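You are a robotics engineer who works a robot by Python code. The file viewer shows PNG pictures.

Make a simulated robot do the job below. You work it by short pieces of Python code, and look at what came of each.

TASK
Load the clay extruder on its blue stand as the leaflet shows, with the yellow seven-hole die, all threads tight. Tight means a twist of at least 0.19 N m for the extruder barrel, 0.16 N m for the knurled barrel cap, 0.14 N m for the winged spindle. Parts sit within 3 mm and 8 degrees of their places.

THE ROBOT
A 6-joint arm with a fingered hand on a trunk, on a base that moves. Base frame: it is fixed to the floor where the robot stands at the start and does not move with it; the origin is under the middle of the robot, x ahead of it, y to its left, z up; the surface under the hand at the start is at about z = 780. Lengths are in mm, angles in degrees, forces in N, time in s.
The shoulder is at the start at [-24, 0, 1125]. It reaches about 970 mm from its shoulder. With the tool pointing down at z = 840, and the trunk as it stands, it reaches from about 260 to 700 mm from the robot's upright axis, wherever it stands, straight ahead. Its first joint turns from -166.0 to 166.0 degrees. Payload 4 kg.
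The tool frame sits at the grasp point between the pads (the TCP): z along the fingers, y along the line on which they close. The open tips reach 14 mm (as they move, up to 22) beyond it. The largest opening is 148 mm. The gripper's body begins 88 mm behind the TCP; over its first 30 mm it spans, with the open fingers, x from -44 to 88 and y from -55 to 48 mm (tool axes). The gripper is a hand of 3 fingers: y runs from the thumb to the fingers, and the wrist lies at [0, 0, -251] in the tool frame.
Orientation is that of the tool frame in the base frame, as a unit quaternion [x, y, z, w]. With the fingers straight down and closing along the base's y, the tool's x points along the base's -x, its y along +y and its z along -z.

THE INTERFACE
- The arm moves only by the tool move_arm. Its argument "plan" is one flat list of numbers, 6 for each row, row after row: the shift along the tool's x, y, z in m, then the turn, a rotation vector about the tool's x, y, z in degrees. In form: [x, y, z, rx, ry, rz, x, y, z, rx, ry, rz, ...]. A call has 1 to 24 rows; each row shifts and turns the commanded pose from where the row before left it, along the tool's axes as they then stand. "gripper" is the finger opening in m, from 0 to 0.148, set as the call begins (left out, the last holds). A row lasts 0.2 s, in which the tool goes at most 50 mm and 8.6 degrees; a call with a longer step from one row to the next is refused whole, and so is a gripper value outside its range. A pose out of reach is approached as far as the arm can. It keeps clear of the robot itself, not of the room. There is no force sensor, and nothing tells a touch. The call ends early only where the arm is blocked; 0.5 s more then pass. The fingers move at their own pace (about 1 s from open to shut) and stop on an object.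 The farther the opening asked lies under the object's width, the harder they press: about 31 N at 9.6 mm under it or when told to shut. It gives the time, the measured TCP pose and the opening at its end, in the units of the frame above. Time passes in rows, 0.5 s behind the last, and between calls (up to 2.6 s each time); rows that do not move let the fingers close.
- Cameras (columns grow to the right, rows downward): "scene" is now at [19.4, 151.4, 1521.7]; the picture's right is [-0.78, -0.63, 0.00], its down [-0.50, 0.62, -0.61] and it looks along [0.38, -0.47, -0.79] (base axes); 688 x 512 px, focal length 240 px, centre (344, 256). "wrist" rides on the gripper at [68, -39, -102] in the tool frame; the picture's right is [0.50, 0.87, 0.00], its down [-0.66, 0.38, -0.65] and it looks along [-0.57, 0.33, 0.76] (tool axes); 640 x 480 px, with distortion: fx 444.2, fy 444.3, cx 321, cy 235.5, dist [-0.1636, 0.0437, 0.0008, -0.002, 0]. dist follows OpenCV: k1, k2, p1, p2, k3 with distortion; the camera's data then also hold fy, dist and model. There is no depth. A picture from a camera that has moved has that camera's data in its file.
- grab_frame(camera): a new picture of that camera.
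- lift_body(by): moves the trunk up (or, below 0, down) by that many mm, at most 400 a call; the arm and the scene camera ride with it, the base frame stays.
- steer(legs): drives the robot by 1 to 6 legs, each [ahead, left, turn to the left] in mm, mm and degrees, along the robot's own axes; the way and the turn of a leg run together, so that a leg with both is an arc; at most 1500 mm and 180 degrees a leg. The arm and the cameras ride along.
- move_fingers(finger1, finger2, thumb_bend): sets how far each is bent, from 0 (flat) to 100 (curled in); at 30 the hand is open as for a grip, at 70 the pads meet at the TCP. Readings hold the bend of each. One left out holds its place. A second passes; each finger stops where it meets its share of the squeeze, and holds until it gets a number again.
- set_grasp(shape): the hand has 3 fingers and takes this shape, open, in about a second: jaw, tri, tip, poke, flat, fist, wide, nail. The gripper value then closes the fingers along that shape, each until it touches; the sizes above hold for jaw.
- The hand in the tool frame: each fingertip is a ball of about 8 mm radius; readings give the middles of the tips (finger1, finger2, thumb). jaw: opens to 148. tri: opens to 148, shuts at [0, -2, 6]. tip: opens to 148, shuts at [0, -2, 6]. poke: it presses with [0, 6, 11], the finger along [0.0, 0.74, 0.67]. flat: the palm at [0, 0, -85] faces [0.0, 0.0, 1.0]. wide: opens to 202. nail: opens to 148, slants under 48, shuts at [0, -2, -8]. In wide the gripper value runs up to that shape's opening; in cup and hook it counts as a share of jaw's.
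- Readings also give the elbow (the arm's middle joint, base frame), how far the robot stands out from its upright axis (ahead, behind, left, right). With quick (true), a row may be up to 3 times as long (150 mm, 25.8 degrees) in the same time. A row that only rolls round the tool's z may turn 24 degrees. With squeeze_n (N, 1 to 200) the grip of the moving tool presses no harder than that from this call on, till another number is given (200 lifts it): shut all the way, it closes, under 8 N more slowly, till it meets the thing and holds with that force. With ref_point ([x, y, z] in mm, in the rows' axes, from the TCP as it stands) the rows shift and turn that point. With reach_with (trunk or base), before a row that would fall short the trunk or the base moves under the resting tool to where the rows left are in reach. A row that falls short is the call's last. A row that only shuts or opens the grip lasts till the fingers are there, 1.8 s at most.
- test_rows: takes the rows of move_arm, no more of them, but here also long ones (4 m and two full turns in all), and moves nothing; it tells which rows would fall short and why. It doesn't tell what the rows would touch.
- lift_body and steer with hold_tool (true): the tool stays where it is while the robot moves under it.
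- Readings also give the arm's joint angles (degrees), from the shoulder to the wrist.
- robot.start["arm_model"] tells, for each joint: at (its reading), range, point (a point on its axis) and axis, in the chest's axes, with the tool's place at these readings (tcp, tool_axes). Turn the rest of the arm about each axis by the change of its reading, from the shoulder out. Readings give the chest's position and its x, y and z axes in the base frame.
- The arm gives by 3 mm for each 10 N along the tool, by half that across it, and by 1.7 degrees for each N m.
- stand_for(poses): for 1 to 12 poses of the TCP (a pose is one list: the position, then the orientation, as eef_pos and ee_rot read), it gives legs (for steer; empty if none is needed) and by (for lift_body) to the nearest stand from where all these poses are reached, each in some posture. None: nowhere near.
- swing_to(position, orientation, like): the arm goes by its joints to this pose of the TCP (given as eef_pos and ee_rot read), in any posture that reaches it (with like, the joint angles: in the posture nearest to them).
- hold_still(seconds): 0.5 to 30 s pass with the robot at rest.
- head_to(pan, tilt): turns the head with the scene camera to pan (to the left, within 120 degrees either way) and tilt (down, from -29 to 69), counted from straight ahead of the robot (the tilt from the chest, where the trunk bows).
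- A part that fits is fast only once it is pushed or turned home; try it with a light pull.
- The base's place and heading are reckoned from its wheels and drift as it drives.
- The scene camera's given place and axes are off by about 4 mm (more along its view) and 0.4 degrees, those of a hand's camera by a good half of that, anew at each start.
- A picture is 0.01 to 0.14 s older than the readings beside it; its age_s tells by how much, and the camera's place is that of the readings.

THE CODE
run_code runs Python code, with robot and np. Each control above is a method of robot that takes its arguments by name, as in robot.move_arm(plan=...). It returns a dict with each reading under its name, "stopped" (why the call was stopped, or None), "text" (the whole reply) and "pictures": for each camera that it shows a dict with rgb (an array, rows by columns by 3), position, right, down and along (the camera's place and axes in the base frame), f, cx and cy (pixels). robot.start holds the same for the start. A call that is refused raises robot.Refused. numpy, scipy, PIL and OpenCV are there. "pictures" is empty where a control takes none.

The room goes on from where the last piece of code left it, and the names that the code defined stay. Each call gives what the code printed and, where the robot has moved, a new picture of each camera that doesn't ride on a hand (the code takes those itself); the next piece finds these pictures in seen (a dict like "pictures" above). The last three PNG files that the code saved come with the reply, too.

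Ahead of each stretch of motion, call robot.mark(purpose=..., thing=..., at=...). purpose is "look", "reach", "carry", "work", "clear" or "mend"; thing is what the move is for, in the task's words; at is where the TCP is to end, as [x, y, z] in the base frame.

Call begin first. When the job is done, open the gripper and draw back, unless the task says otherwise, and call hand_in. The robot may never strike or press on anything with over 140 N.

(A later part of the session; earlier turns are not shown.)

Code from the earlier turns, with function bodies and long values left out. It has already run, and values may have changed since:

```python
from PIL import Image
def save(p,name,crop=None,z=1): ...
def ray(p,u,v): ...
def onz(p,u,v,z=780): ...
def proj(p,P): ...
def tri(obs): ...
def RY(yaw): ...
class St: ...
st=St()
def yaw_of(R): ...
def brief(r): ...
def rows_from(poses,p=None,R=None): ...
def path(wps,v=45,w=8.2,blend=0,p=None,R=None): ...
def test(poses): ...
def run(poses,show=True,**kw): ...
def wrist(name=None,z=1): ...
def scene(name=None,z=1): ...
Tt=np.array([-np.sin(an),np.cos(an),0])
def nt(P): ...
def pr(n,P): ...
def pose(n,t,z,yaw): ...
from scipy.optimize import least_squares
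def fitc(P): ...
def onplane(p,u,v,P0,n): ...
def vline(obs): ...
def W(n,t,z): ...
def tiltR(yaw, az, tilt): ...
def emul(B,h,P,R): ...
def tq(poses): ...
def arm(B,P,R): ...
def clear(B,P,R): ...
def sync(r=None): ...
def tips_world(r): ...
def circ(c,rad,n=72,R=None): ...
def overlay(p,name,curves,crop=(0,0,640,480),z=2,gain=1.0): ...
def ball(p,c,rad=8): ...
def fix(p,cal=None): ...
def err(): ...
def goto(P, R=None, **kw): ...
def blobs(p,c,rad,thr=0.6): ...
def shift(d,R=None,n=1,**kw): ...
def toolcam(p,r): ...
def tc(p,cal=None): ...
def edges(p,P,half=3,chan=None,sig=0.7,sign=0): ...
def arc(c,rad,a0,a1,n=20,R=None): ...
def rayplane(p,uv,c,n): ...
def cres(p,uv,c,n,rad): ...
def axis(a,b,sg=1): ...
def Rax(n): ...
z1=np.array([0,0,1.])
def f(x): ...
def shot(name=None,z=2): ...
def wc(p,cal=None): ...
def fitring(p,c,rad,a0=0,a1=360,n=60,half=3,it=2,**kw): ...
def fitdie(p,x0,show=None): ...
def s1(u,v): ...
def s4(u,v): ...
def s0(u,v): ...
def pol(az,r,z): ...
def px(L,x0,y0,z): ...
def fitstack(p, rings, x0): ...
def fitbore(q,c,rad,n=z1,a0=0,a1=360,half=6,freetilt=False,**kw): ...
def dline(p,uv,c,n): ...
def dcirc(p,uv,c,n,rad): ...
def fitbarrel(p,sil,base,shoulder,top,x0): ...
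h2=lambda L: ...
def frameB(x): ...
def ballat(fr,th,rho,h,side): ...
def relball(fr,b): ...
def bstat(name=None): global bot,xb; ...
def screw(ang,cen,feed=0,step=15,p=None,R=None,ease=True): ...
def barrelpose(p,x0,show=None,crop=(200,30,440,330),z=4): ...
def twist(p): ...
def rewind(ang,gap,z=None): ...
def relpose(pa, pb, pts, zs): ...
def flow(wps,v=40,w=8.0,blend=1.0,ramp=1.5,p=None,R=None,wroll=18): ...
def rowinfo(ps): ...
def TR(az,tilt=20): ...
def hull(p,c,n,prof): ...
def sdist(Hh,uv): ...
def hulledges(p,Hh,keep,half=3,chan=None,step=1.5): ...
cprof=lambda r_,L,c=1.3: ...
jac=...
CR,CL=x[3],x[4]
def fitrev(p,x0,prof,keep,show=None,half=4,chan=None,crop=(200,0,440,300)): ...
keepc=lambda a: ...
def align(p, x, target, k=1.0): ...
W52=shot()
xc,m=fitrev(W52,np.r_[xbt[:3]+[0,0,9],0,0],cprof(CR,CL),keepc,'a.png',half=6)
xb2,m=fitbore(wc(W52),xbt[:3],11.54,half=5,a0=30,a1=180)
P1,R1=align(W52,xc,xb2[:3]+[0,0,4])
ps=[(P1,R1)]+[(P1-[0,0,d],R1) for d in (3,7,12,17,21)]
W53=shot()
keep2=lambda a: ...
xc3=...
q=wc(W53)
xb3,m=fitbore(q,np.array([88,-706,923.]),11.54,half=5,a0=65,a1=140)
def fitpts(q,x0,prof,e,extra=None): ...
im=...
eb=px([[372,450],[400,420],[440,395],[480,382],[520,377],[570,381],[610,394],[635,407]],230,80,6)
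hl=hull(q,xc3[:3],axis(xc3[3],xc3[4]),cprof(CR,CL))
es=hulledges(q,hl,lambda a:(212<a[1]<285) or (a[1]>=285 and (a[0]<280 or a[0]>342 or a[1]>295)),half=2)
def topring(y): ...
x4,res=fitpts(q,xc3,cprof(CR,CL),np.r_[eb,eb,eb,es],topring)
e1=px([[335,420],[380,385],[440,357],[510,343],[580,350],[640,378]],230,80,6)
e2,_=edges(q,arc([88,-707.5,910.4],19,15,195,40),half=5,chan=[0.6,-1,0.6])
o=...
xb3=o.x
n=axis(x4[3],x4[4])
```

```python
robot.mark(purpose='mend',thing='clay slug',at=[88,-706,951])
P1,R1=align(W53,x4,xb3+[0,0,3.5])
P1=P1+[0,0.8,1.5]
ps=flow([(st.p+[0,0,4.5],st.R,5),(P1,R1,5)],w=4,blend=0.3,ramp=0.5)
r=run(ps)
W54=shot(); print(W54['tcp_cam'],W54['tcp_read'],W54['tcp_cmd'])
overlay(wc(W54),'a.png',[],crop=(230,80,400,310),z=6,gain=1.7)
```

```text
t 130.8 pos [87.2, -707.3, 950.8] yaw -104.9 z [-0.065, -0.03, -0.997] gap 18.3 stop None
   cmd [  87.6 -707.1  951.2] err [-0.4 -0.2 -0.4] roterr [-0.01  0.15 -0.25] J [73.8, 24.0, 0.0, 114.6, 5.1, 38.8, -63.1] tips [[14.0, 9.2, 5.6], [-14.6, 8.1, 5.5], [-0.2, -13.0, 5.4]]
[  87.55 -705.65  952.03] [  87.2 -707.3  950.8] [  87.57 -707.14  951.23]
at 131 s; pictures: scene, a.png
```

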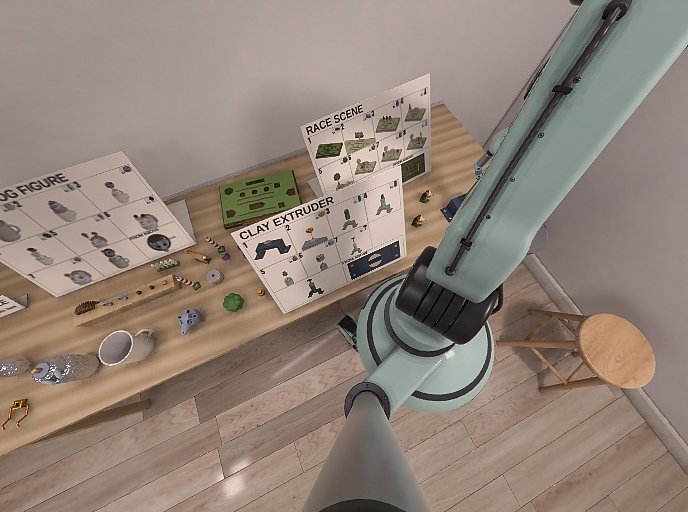

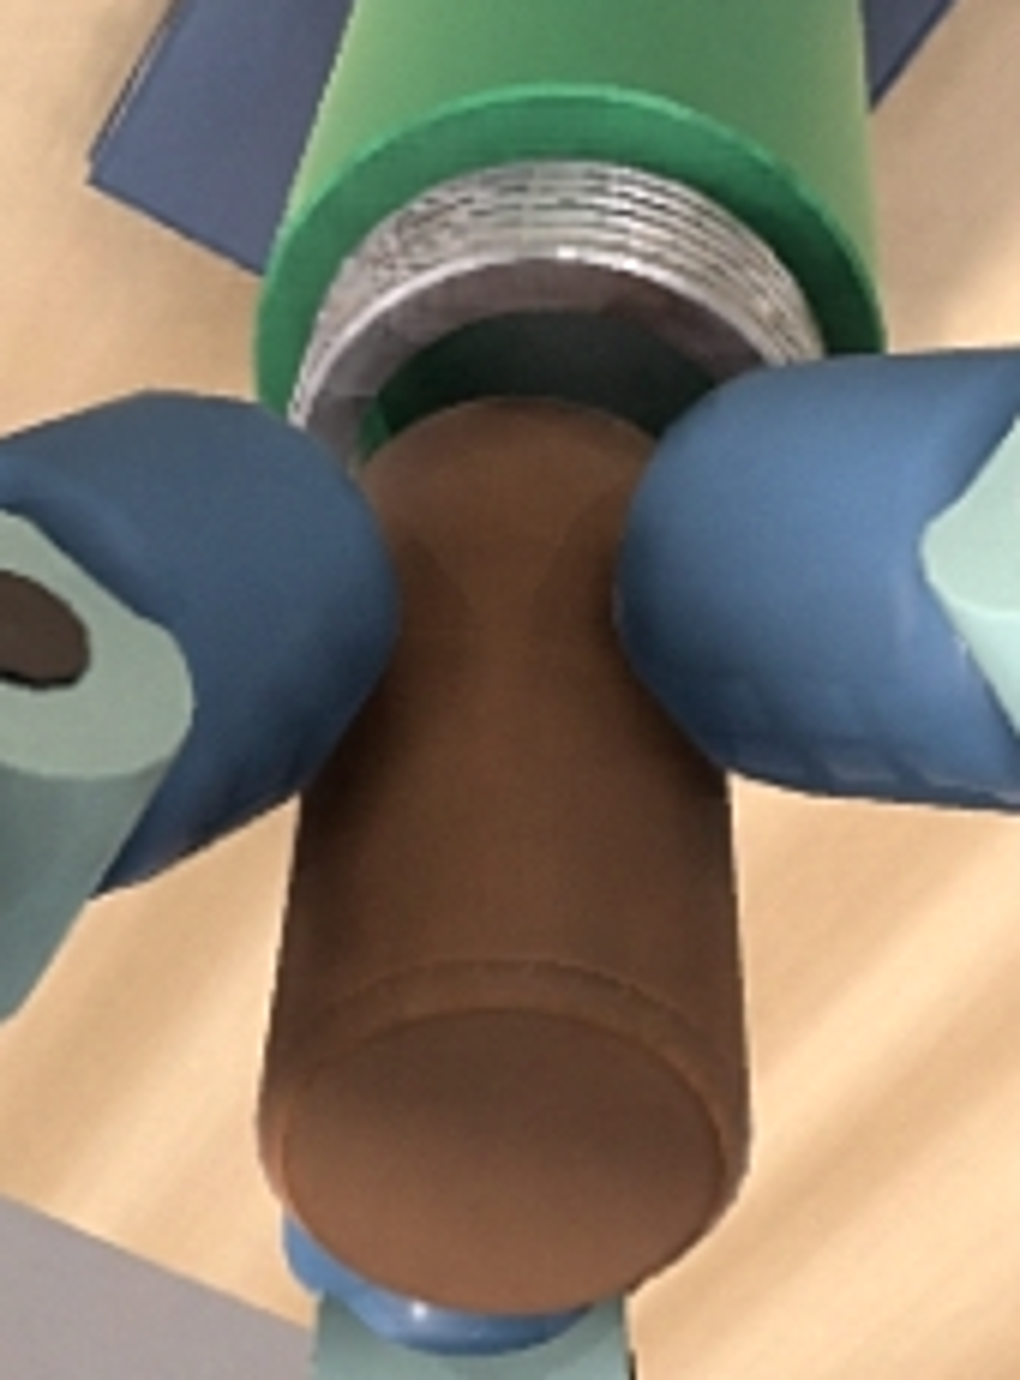

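```python
q=wc(W54)
eb=px([[368,470],[400,436],[440,413],[480,401],[520,397],[570,402],[610,414],[645,435]],230,80,6)
es=px([[300,800],[287,900],[272,1020],[258,1130],[266,1180],[728,780],[737,900],[745,1030],[750,1130],[740,1185],[700,1245],[650,1285],[590,1308],[520,1315],[450,1305],[380,1280],[320,1238]],230,80,6)
tr=px([[350,1000],[420,970],[505,958],[580,968],[650,997]],230,80,6); tf=px([[282,1150],[320,1072],[400,1023],[505,1006],[600,1022],[685,1075],[722,1160]],230,80,6)
def topring(y):
    n=axis(y[3],y[4]); return np.r_[cres(q,tr,y[:3]+(CL-1.3)*n,n,CR),cres(q,tf,y[:3]+CL*n,n,CR-1.3)]*2
x5,res=fitpts(q,[88,-706,928,4,0],cprof(CR,CL),np.r_[eb,es],topring); print(x5,res)
e1=px([[365,415],[390,378],[440,338],[500,315],[560,308],[620,318],[680,347],[715,380]],230,80,6)
e2=px([[253,350],[265,270],[310,195],[390,130],[480,93],[570,82],[660,97],[750,140],[830,215],[875,295],[886,345]],230,80,6)
o=least_squares(lambda y:np.r_[cres(q,e1,y,z1,11.54),cres(q,e2,y-[0,0,12.6],z1,19.0)],[88,-707,923.],loss='soft_l1',f_scale=0.1); print(o.x,np.round(o.fun,1)); xb3=o.x
print(np.degrees(np.arctan(-W54['R'].apply([0,0,1])[:2])), W54['tcp']+W54['R'].apply([0,0,23.]))
n=axis(x5[3],x5[4])
overlay(q,'b.png',[(circ(x5[:3]+h*n,rr,R=Rax(n)),'cyan') for h,rr in cprof(CR,CL)]+[(circ(xb3,11.54),'red'),(circ(xb3,15),'red'),(circ(xb3-[0,0,12.6],19),'yellow')],crop=(230,80,400,310),z=6,gain=1.6)
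```

```text
[  88.11 -708.63  927.36    2.87    1.98] [-0.2  0.   0.1  0.  -0.  -0.   0.1 -0.1  0.3  0.2 -0.1 -0.1  0.2 -0.1
  0.1  0.1 -0.2 -0.4 -0.1  0.9  1.   0.4 -0.4 -0.7 -1.3 -0.4 -0.2  0.1
  0.1 -0.1  0.3  0.1 -0.1 -0.   0.1  0.2  0.1]
[  88.96 -706.51  924.07] [-0.  -0.1 -0.1 -0.1  0.1  0.2  0.1  0.   0.1  0.2  0.  -0.1 -0.   0.1
  0.  -0.1 -0.2 -0.  -0. ]
[3.7  1.82] [  85.89 -707.2   928.47]
at 131 s; pictures: b.png
```

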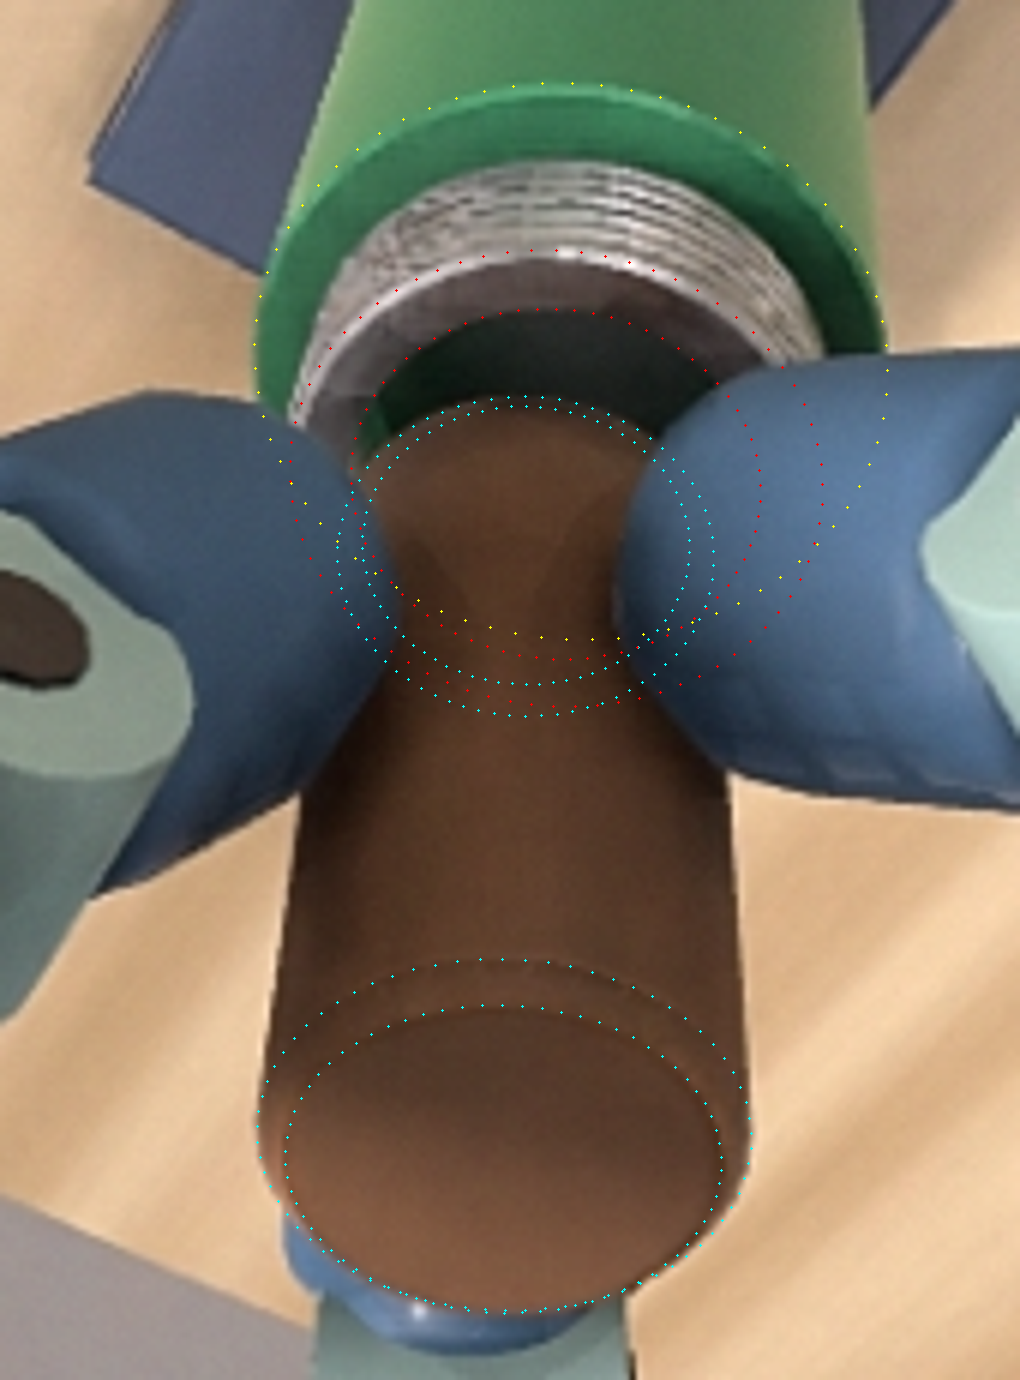

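```python
def totool(p,x): 
    n=p['R'].inv().apply(axis(x[3],x[4])); return p['R'].inv().apply(x[:3]-p['tcp']),n
def toworld(p,cn):
    n=p['R'].apply(cn[1]); return np.r_[p['tcp']+p['R'].apply(cn[0]),np.degrees(np.arctan(n[:2]/n[2]))]
def fitmouth(p,c0,a0=45,a1=165):
    q=wc(p); y=np.array(c0,float); az=yaw_of(p['R'])+210
    for it in range(3):
        hf=6 if it==0 else 2
        e1,_=edges(q,arc(y,11.54,az-50,az+50,30),half=hf,chan=[1,0,0],sign=MS)
        e2=np.r_[edges(q,arc(y-[0,0,12.6],19,az-90,az-62,10),half=hf,chan=[0.6,-1,0.6])[0],edges(q,arc(y-[0,0,12.6],19,az+62,az+90,10),half=hf,chan=[0.6,-1,0.6])[0]]
        o=least_squares(lambda y:np.r_[cres(q,e1,y,z1,11.54),cres(q,e2,y-[0,0,12.6],z1,19.0)],y,loss='soft_l1',f_scale=0.1); y=o.x
    return y,np.median(np.abs(o.fun))
MS=-1; a_=fitmouth(W54,xb3); MS=1; b_=fitmouth(W54,xb3); print(a_,b_); MS=-1 if np.linalg.norm(a_[0]-xb3)<np.linalg.norm(b_[0]-xb3) else 1
cn=totool(W54,x5)
P1,R1=align(W54,x5,xb3+[-0.1,0.4,2.5])
r=run(flow([(P1,R1)],v=3,w=2,ramp=0.3))
W55=shot(); print(W55['tcp_cam'],W55['tcp_read'],W55['tcp_cmd'])
x6=toworld(W55,cn); xb4,m=fitmouth(W55,xb3); print(x6,xb4,m)
q=wc(W55); n=axis(x6[3],x6[4])
overlay(q,'b.png',[(circ(x6[:3]+h*n,rr,R=Rax(n)),'cyan') for h,rr in cprof(CR,CL)]+[(circ(xb4,11.54),'red'),(circ(xb4,15),'red'),(circ(xb4-[0,0,12.6],19),'yellow')],crop=(230,80,400,310),z=6,gain=1.6)
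```

```text
(array([  88.96, -706.26,  924.46]), np.float64(0.05734775863971997)) (array([  88.8 , -706.26,  921.72]), np.float64(0.10221478162632813))
t 131.8 pos [86.3, -705.1, 950.3] yaw -104.6 z [-0.015, 0.003, -1.0] gap 16.6 stop None
   cmd [  87.1 -705.5  950.4] err [-0.8  0.4 -0.1] roterr [-0.07  0.16 -0.1 ] J [75.7, 24.7, 0.0, 113.9, 10.2, 40.3, -68.9] tips [[14.0, 9.2, 5.6], [-14.6, 8.1, 5.5], [-0.2, -13.0, 5.4]]
[  85.97 -706.06  948.  ] [  86.3 -705.1  950.3] [  87.12 -705.46  950.43]
[  88.07 -706.91  925.11    0.01    0.01] [  87.68 -706.06  924.1 ] 0.09714519163795288
at 132 s; pictures: scene, b.png
```

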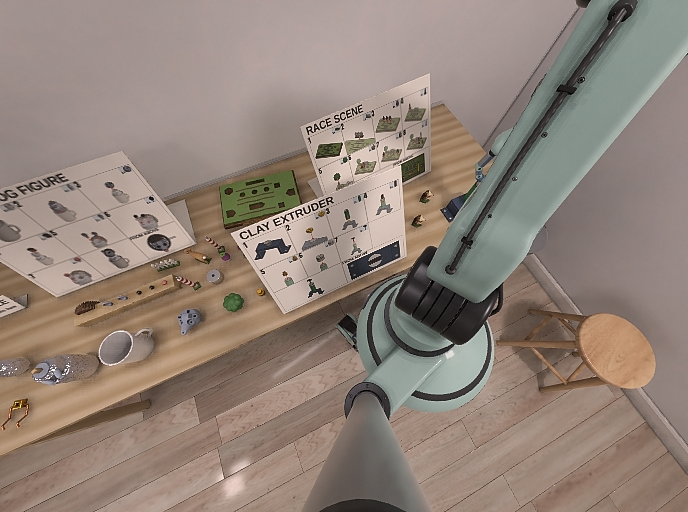

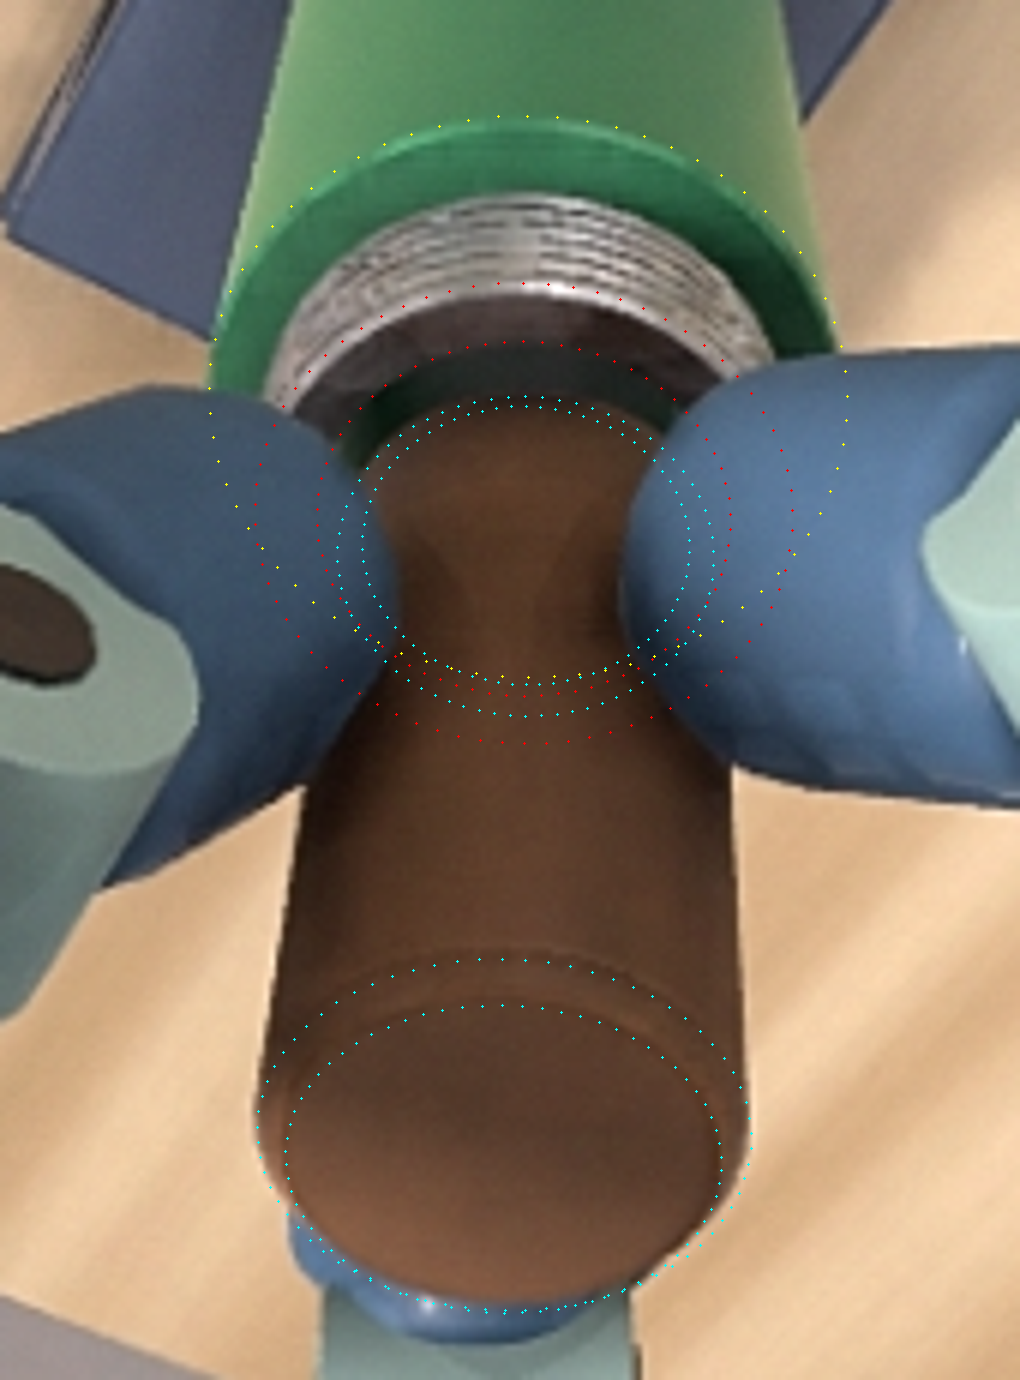

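```python
robot.mark(purpose='carry',thing='clay slug',at=[86,-704,941])
p0=st.p+[-0.4,1.3,0]
r=run([(p0-[0,0,d],st.R) for d in (0,1.5,4,7,9.5)])
W56=shot(); print(W56['tcp_cam'],W56['tcp_read'],W56['tcp_cmd'])
x6=toworld(W56,cn); print(x6)
q=wc(W56); n=axis(x6[3],x6[4])
overlay(q,'b.png',[(circ(x6[:3]+h*n,rr,R=Rax(n)),'cyan') for h,rr in cprof(CR,CL)[2:]],crop=(230,80,400,310),z=6,gain=1.6)
```

```text
t 133.3 pos [85.7, -704.9, 939.4] yaw -104.7 z [-0.015, 0.003, -1.0] gap 16.5 stop None
   cmd [  86.7 -704.2  940.9] err [-1.  -0.7 -1.5] roterr [-0.07  0.16 -0.17] J [75.6, 25.6, 0.0, 114.4, 10.5, 38.9, -69.3] tips [[14.0, 9.2, 5.6], [-14.6, 8.1, 5.5], [-0.2, -13.0, 5.4]]
[  84.67 -704.12  940.29] [  85.7 -704.9  939.4] [  86.72 -704.16  940.93]
[  87.12 -705.83  915.8     0.01   -0.  ]
at 133 s; pictures: scene, b.png
```

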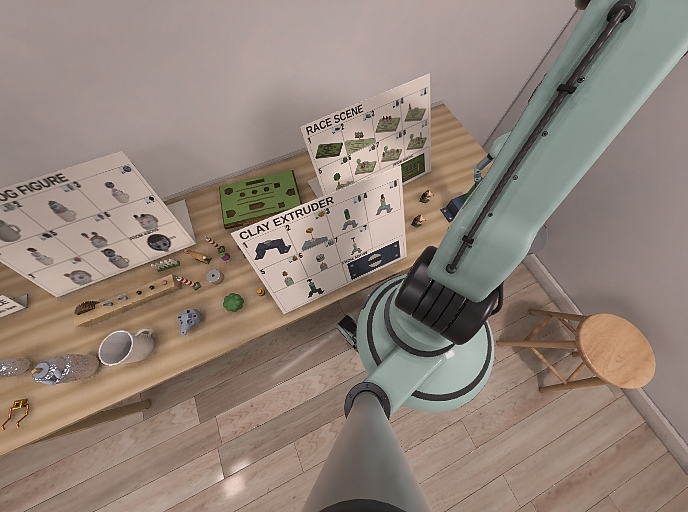

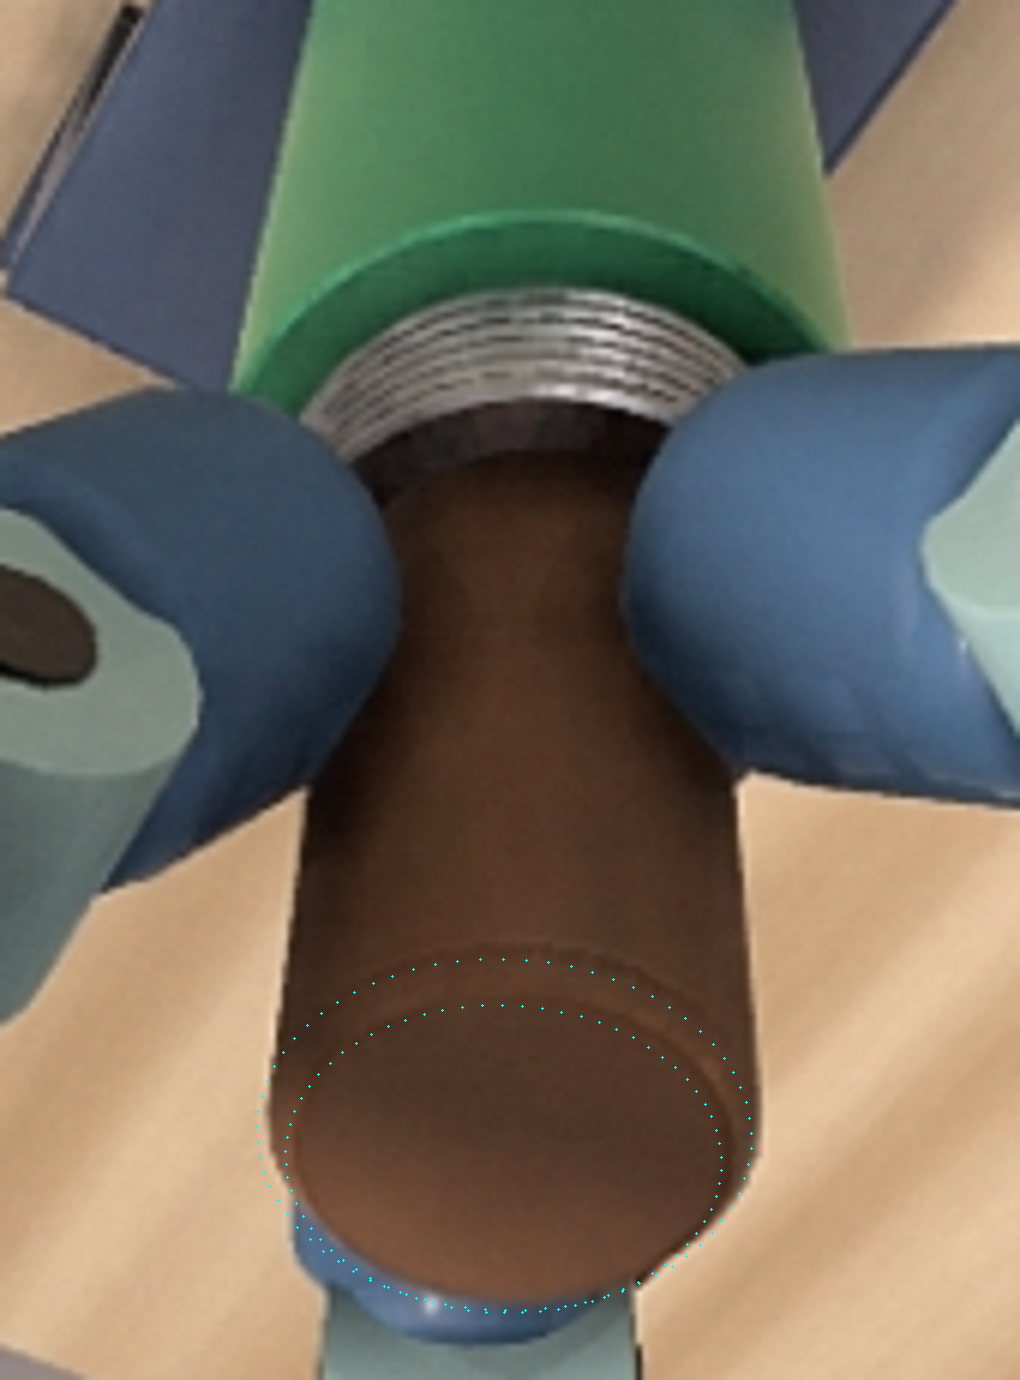

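```python
robot.mark(purpose='clear',thing='clay slug',at=[88,-704,985])
r=run([(st.p+[0.6,-0.3,0.5],st.R)]*2,gripper=0.036)
W57=shot(); overlay(wc(W57),'b.png',[],crop=(200,60,440,310),z=4,gain=1.6)
```

```text
t 134.4 pos [86.8, -704.6, 940.9] yaw -104.7 z [-0.015, 0.003, -1.0] gap 37.3 stop None
   cmd [  87.3 -704.5  941.4] err [-0.5 -0.1 -0.5] roterr [-0.07  0.16 -0.17] J [75.5, 25.6, 0.0, 114.4, 10.5, 38.9, -69.1] tips [[22.0, 13.1, 5.0], [-22.6, 13.1, 5.7], [-0.1, -25.7, 5.7]]
at 134 s; pictures: scene, b.png
```

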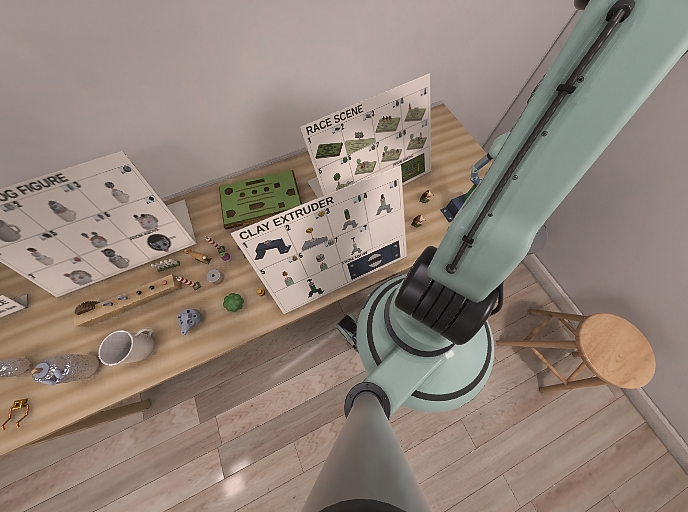

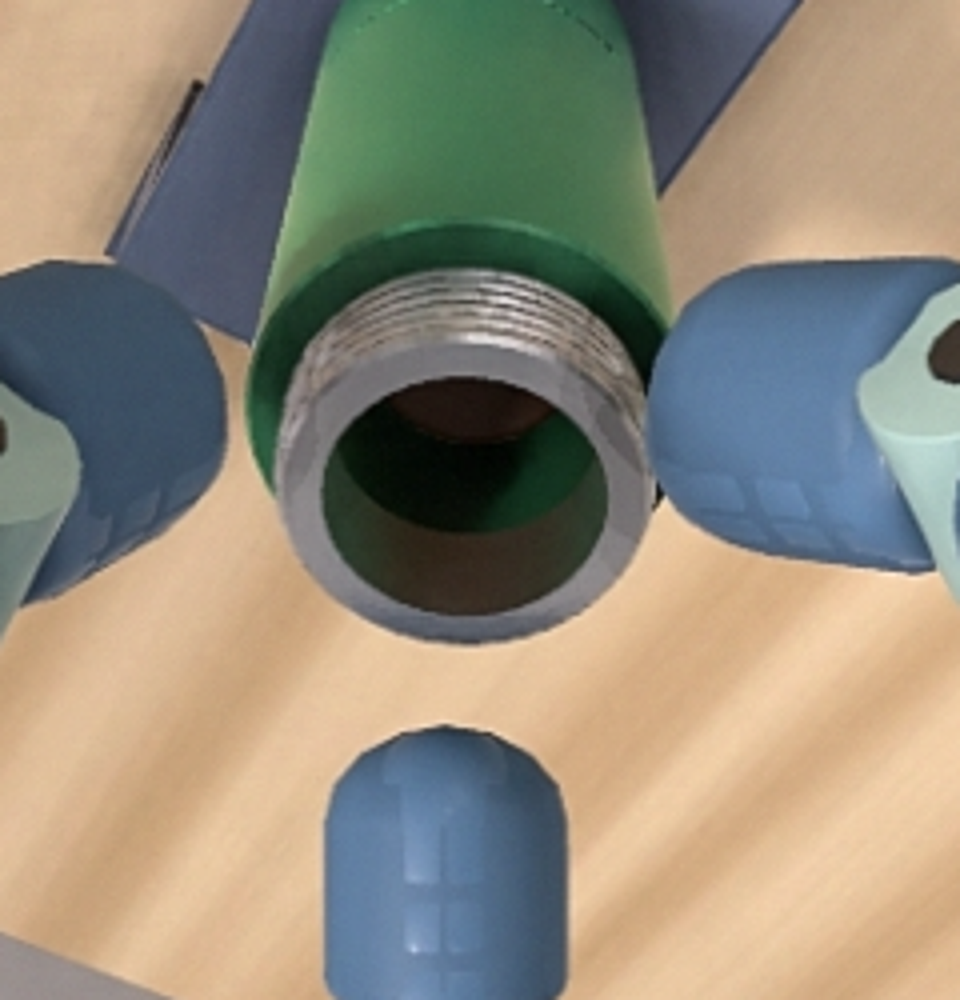

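```python
q=wc(W57); xm,m=fitbore(q,np.array([88,-706,923.5]),11.54,half=5); print(xm,m)
o_,d_=ray(q,470/4+199.5,441/4+59.5)
for z in (895,898,900,902,905): P=o_+d_*(z-o_[2])/d_[2]; print(z,np.linalg.norm(P[:2]-xm[:2]))
pis=np.array([296,-8.5,803.]); Rp=tiltR(-75,-105,13); zp=Rp.apply([0,0,1]); print(zp)
hov=pis-zp*115
ps=flow([([89,-704,985],RY(-104),30),(pol(-66,465,1070),RY(-100)),(pol(-42,480,1105),RY(-93)),(pol(-10,490,1105),RY(-86)),(pol(24,510,1100),RY(-79)),(pol(36,490,1035),tiltR(-76,-105,7)),(hov,Rp,38)],v=49,blend=0.8,ramp=1.0)
print(rowinfo(ps),hov); test(ps)
```

```text
[  88.41 -706.94  923.88    0.      0.  ] 0.022336716277760793
895 12.20858145874237
898 10.334530147411604
900 9.085268590185784
902 7.836139129914614
905 5.9628742208599785
[-0.06 -0.22 -0.97]
(27, array([15., 32., 42., 46., 44., 48., 48., 47., 46., 47., 48., 48., 48.,
       47., 46., 48., 48., 48., 48., 46., 44., 48., 42., 37., 37., 37.,
       19.]), array([-0.2, -0.4, -1.7, -1.7, -1.7, -1.7, -1.7, -1.7, -1.5, -1.3, -1.3,
       -1.3, -1.3, -1.3, -1.2, -1.1, -1.1, -1.1, -1.1, -1.1, -1.1, -1.1,
       -1. , -0.3, -0.3, -0.3, -0.1]), array([0.3, 0.5, 0. , 0. , 0. , 0. , 0. , 0. , 0. , 0. , 0. , 0. , 0. ,
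       0. , 0. , 0. , 0. , 0. , 0. , 0. , 2.1, 2.7, 2.5, 1.6, 1.6, 1.6,
       0.8])) [302.7   16.49 915.05]
every row is in reach
fingertips at the last pose, as now bent (base frame): [[308.0, 39.0, 904.0], [319.0, -2.0, 911.0], [276.0, 9.0, 911.0]]
at 134 s; pictures: scene
```

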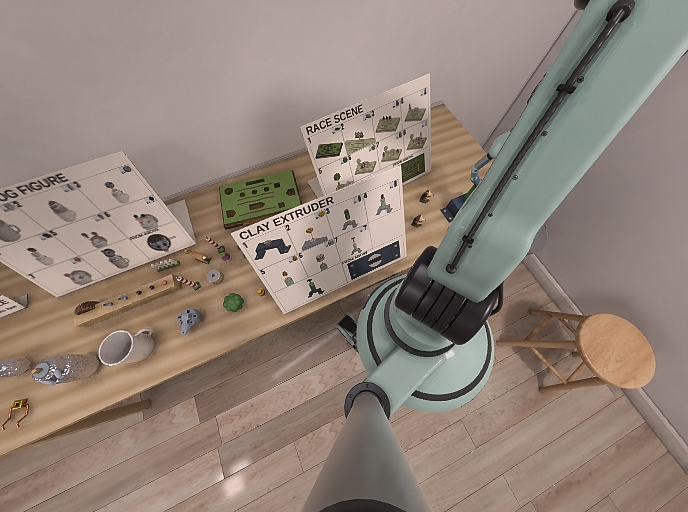

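```python
robot.mark(purpose='reach',thing='piston',at=[296,-8,805])
ps=flow([([89,-704,985],RY(-104),34),(pol(-66,465,1070),RY(-100)),(pol(-42,480,1105),RY(-93)),(pol(-10,490,1105),RY(-86)),(pol(24,510,1100),RY(-79)),(pol(36,490,1035),tiltR(-76,-105,7)),(hov,Rp,40)],v=57,blend=0.7,ramp=1.0)
print(len(ps))
r=run(ps,quick=True,gripper=0.042)
W58=shot('a.png'); print(W58['tcp_cam'],W58['tcp_read'],W58['tcp_cmd'])
```

```text
24
t 139.6 pos [299.3, 15.3, 911.1] yaw -75.4 z [-0.055, -0.223, -0.973] gap 43.1 stop None
   cmd [302.7  16.5 915.1] err [-3.4 -1.2 -4. ] roterr [-0.31 -0.12  0.24] J [-45.8, 30.2, 0.0, 107.5, -15.7, 49.7, 42.3] tips [[24.6, 14.6, 5.3], [-24.6, 15.5, 6.2], [-0.5, -29.1, 6.3]]
[299.69  18.14 909.44] [299.3  15.3 911.1] [302.7   16.49 915.05]
at 140 s; pictures: scene, a.png
```

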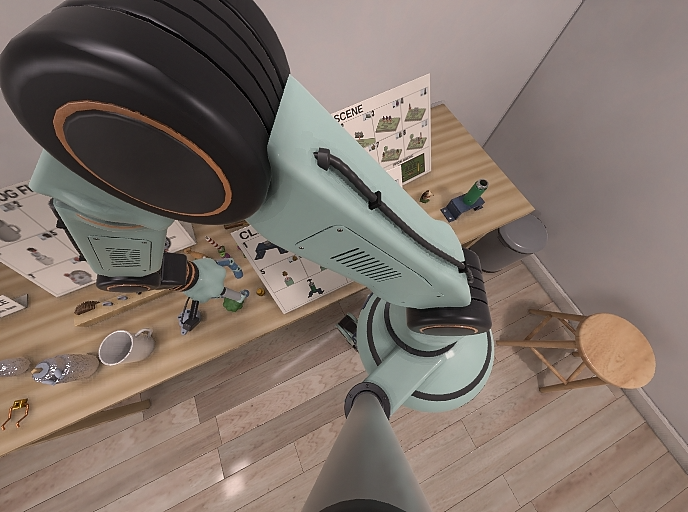

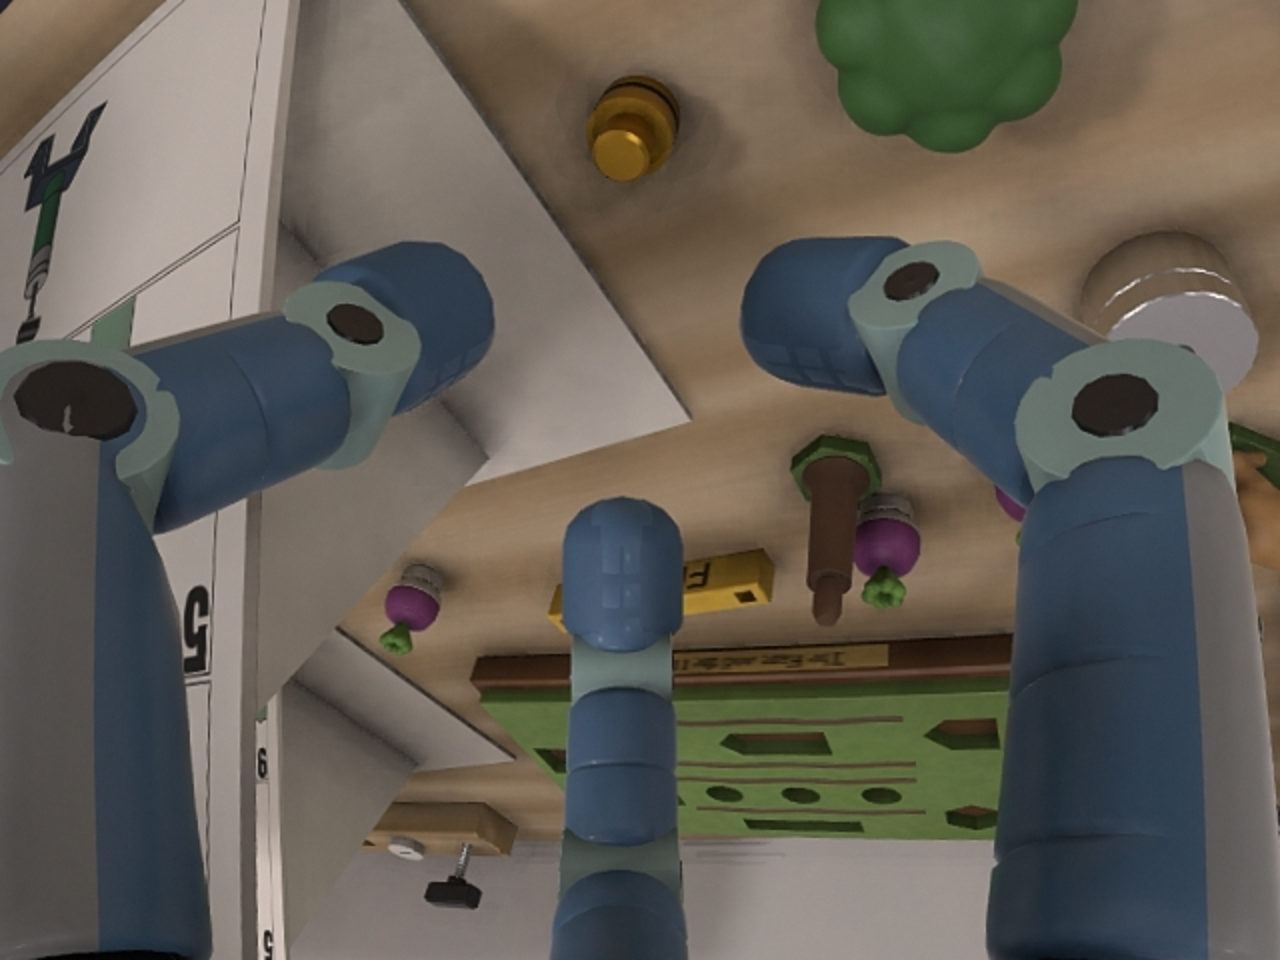

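```python
im=Image.fromarray(np.clip(W58['rgb']*1.7,0,255).astype(np.uint8)).crop((285,28,350,98)).resize((1040,1120),Image.BICUBIC); im.save('a.png')
q=wc(W58)
for z in (800,810,820):
    P=rayplane(q,h2([[815,20],[838,90],[880,133],[950,152],[1020,118],[1062,70],[1078,10]]),np.array([0,0,z]),z1); c,rr,e=fitc(P); pr('crown',np.r_[c,z]); print(rr)
pr('foot corner',onz(q,345.5,209.5,782)); pr('foot edge',onz(q,200,0,782))
```

```text
crown [318.6  65.2 800. ] nt [290.3 146.5 800. ]
27.551414540959307
crown [315.2  66.8 810. ] nt [286.7 147.1 810. ]
26.172051736485184
crown [311.9  68.3 820. ] nt [283.1 147.7 820. ]
24.79268893201263
foot corner [382.  -75.2 782. ] nt [388.3  27.5 782. ]
foot edge [229.3 -34.3 782. ] nt [230.3  27.  782. ]
at 140 s; pictures: a.png
```

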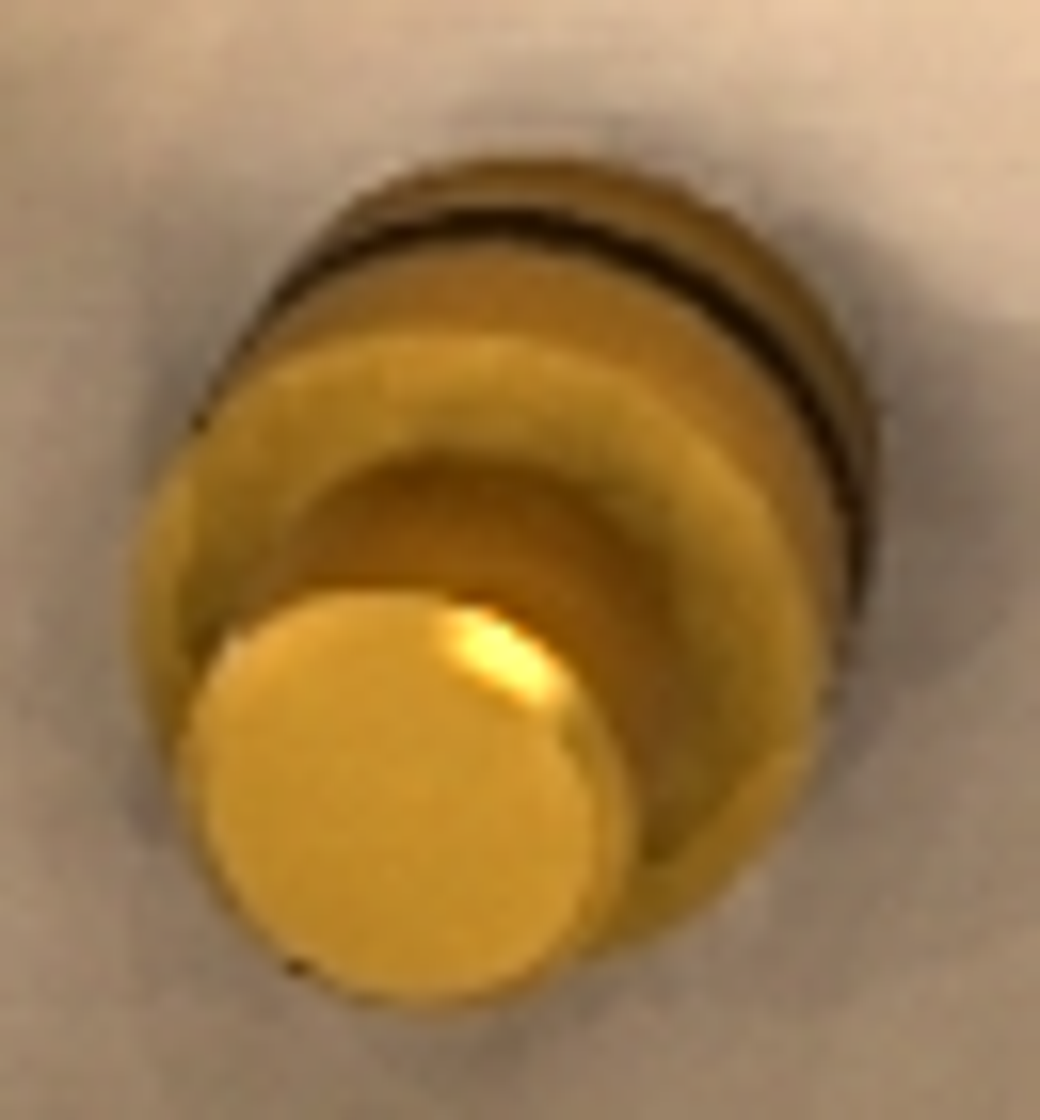

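```python
pb=px([[345,215],[420,172],[520,152],[620,168],[720,210],[810,290],[865,380],[882,450]],285,28,16)
pt=px([[130,590],[150,500],[230,400],[330,348],[450,333],[570,352],[680,420],[770,520],[820,640],[815,760],[760,850],[680,925],[600,958],[140,690]],285,28,16)
pk=px([[178,770],[205,680],[280,610],[380,590],[480,610],[570,670],[630,770],[635,850],[590,940],[520,995],[430,1017],[330,995],[240,930]],285,28,16)
x,sd=fitstack(q,[(pb,lambda x:781,lambda x:x[2]),(pt,lambda x:x[3],lambda x:x[2]),(pk,lambda x:x[4],lambda x:x[5])],[296,-8,10.5,793,803,7]); print(x,sd); PIS=x; pr('piston',np.array([x[0],x[1],x[4]]))
```

```text
[293.24 -10.62  11.06 794.6  804.53   7.18] 0.08988882210896292
piston [293.2 -10.6 804.5] nt [285.8  66.6 804.5]
at 140 s; pictures: none, as the robot has not moved
```

```python
pis=np.array([293.2,-10.6,781.]); Rp=tiltR(-105,-105,7); zp=Rp.apply([0,0,1])
grasp=pis+[0,0,20.6]-zp*5.7
ps=flow([(grasp-zp*28+[1.5,1.0,1.5]+Tt*3,Rp)],v=14,w=6)
test(ps); r=run(ps)
W59=shot(); print(W59['tcp_cam'],W59['tcp_read'],W59['tcp_cmd'])
def pcurves(c,n=z1): return [(circ(c,11.06,R=Rax(n)),'cyan'),(circ(c+13.6*n,11.06,R=Rax(n)),'red'),(circ(c+23.5*n,7.18,R=Rax(n)),'lime')]
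overlay(wc(W59),'a.png',pcurves(pis),crop=(230,80,400,260),z=6,gain=1.4); save(W59,'b.png',z=2)
```

```text
every row is in reach
fingertips at the last pose, as now bent (base frame): [[315.0, 17.0, 828.0], [303.0, -32.0, 833.0], [267.0, 4.0, 830.0]]
t 141.7 pos [293.9, -2.9, 835.2] yaw -105.1 z [-0.027, -0.119, -0.993] gap 43.1 stop None
   cmd [296.5  -2.7 836.5] err [-2.6 -0.2 -1.3] roterr [-0.07 -0.27 -0.12] J [-41.9, 34.9, 0.0, 115.8, -17.7, 30.5, 72.6] tips [[24.6, 14.6, 5.3], [-24.6, 15.5, 6.2], [-0.5, -29.1, 6.3]]
[294.34  -2.88 834.92] [293.9  -2.9 835.2] [296.55  -2.74 836.55]
at 142 s; pictures: scene, a.png, b.png
```

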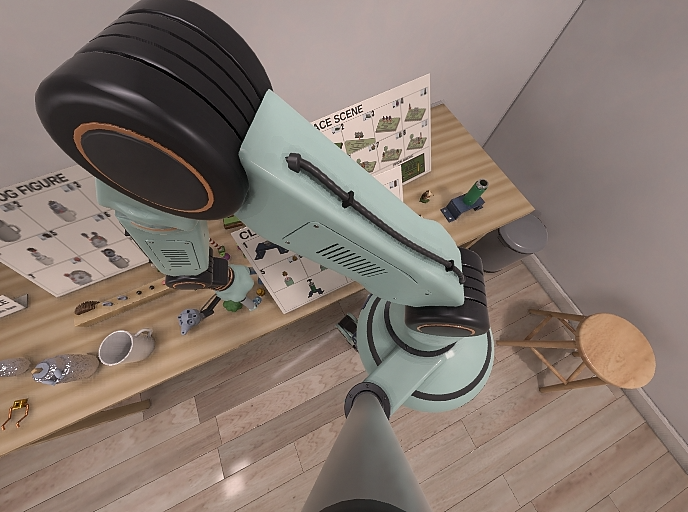

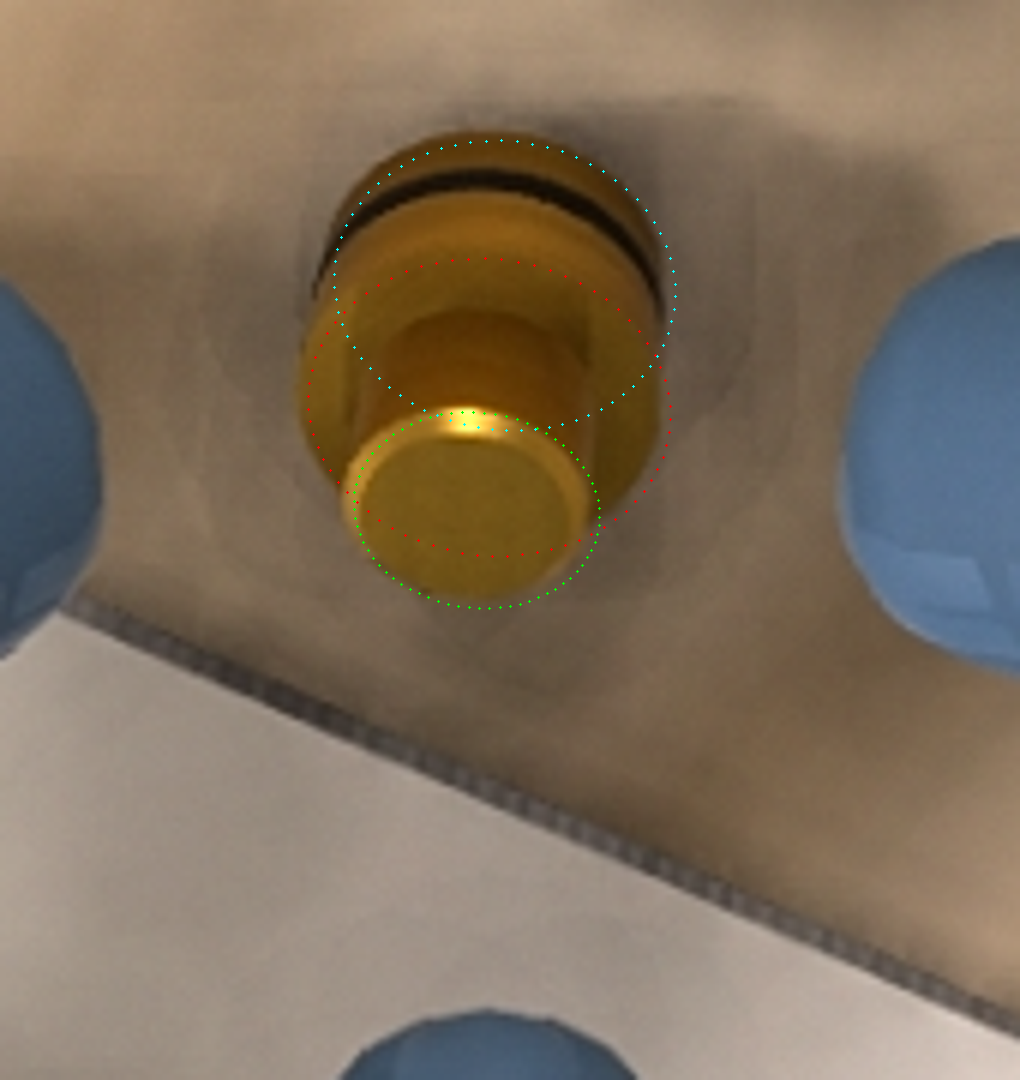

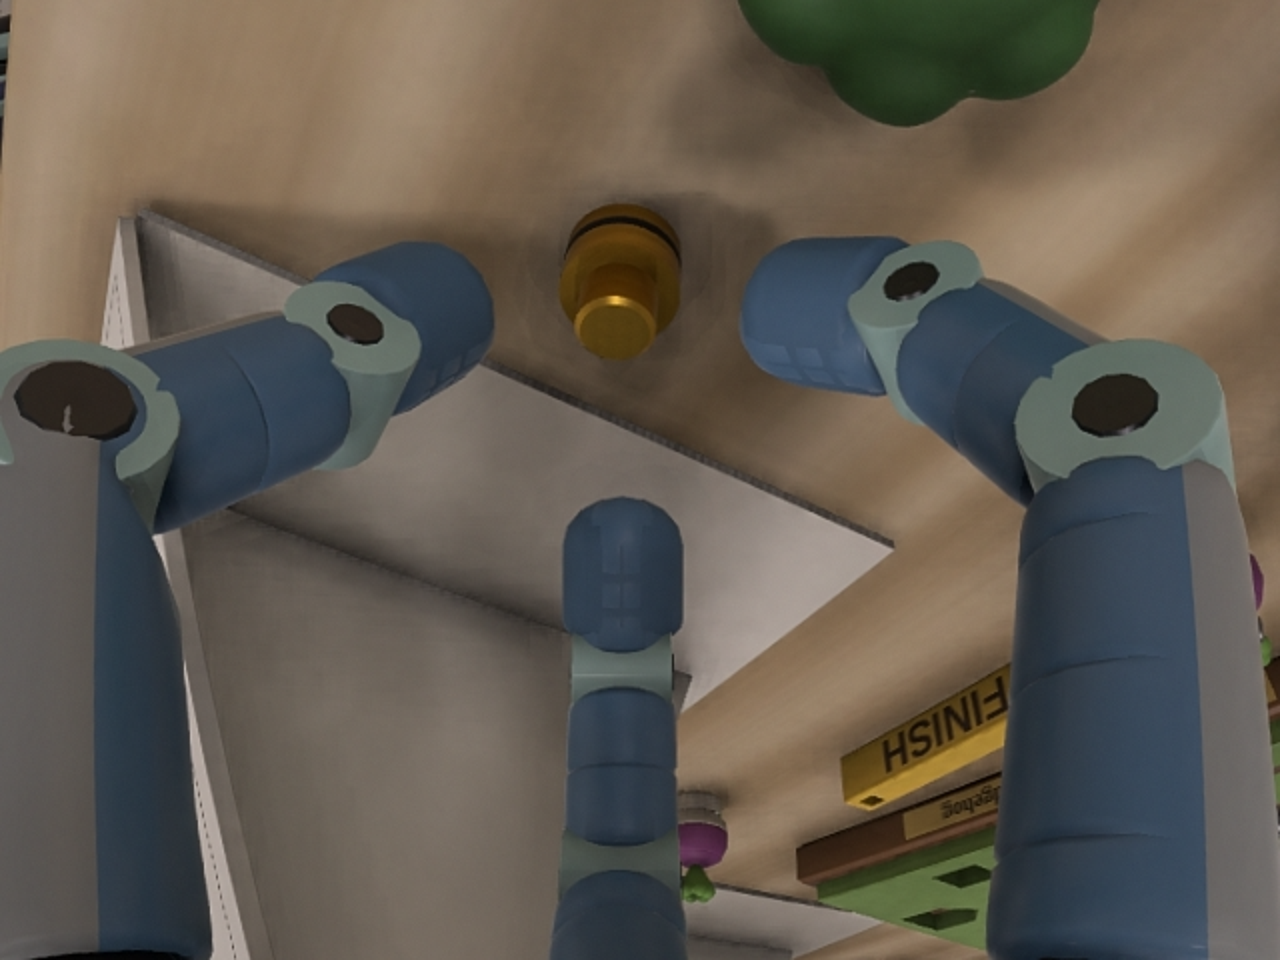

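```python
q59=wc(W59)
A=lambda L:px(L,230,80,6)
pb9=A([[335,215],[370,175],[420,145],[490,130],[560,142],[610,172],[645,215]])
ps9=A([[300,345],[296,390],[305,440],[330,485],[662,380],[660,430],[640,480],[610,510]])
pk9=A([[341,505],[350,460],[385,425],[430,408],[470,404],[520,412],[565,440],[590,485],[590,520]])
pf9=A([[358,510],[370,470],[410,443],[470,436],[530,452],[565,485],[572,520],[555,560],[515,590],[465,600],[410,587],[372,552]])
pn9=A([[400,335],[440,314],[480,310],[530,318],[570,345]])
def f(y):
    c=np.r_[y[:2],0]; c2=c+[y[7],y[8],0]
    return np.r_[cres(q59,pb9,c+[0,0,781],z1,y[2]),cres(q59,ps9,c+[0,0,y[3]],z1,y[2]),cres(q59,pk9,c+[0,0,y[4]-y[6]],z1,y[5]),cres(q59,pf9,c+[0,0,y[4]],z1,y[5]-y[6]),cres(q59,pn9,c+[0,0,y[3]],z1,y[5]),
       cres(q,pb,c2+[0,0,781],z1,y[2]),cres(q,pt,c2+[0,0,y[3]],z1,y[2])]
o=least_squares(f,[293,-10,11,794.6,805,7.2,1,0,0],loss='soft_l1',f_scale=0.1); print(o.x,np.std(o.fun)); PM=o.x
pis=np.r_[PM[:2],781]
grasp=pis+[0,0,PM[3]-781+7.2]-zp*5.7; print(grasp)
off=W59['tcp']-W59['tcp_cmd']
r=run(flow([(grasp-off*[1,1,0.6],Rp)],v=8))
W60=shot(); print(W60['tcp_cam'],W60['tcp_read'],W60['tcp_cmd'],tips_world(r))
def pcurves(c,n=z1): return [(circ(c,PM[2],R=Rax(n)),'cyan'),(circ(c+(PM[3]-781)*n,PM[2],R=Rax(n)),'red'),(circ(c+(PM[4]-781)*n,PM[5]-PM[6],R=Rax(n)),'lime')]
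overlay(wc(W60),'a.png',pcurves(pis),crop=(230,110,400,290),z=6,gain=1.4)
```

```text
[292.49 -10.2   11.11 794.78 805.68   7.27   1.12   0.75  -0.43] 0.14729300733180778
[292.67  -9.53 807.64]
t 143.2 pos [292.6, -8.0, 805.6] yaw -105.1 z [-0.028, -0.117, -0.993] gap 43.1 stop None
   cmd [295.1  -9.4 808.5] err [-2.5  1.4 -2.9] roterr [ 0.02 -0.19 -0.05] J [-41.0, 38.4, 0.0, 116.0, -20.0, 26.9, 74.3] tips [[24.6, 14.6, 5.3], [-24.6, 15.5, 6.2], [-0.5, -29.1, 6.3]]
[292.13  -8.37 806.77] [292.6  -8.  805.6] [295.09  -9.37 808.53] [[312.9   11.17 797.42]
 [301.04 -36.33 802.46]
 [264.19  -1.66 799.32]]
at 143 s; pictures: scene, a.png
```

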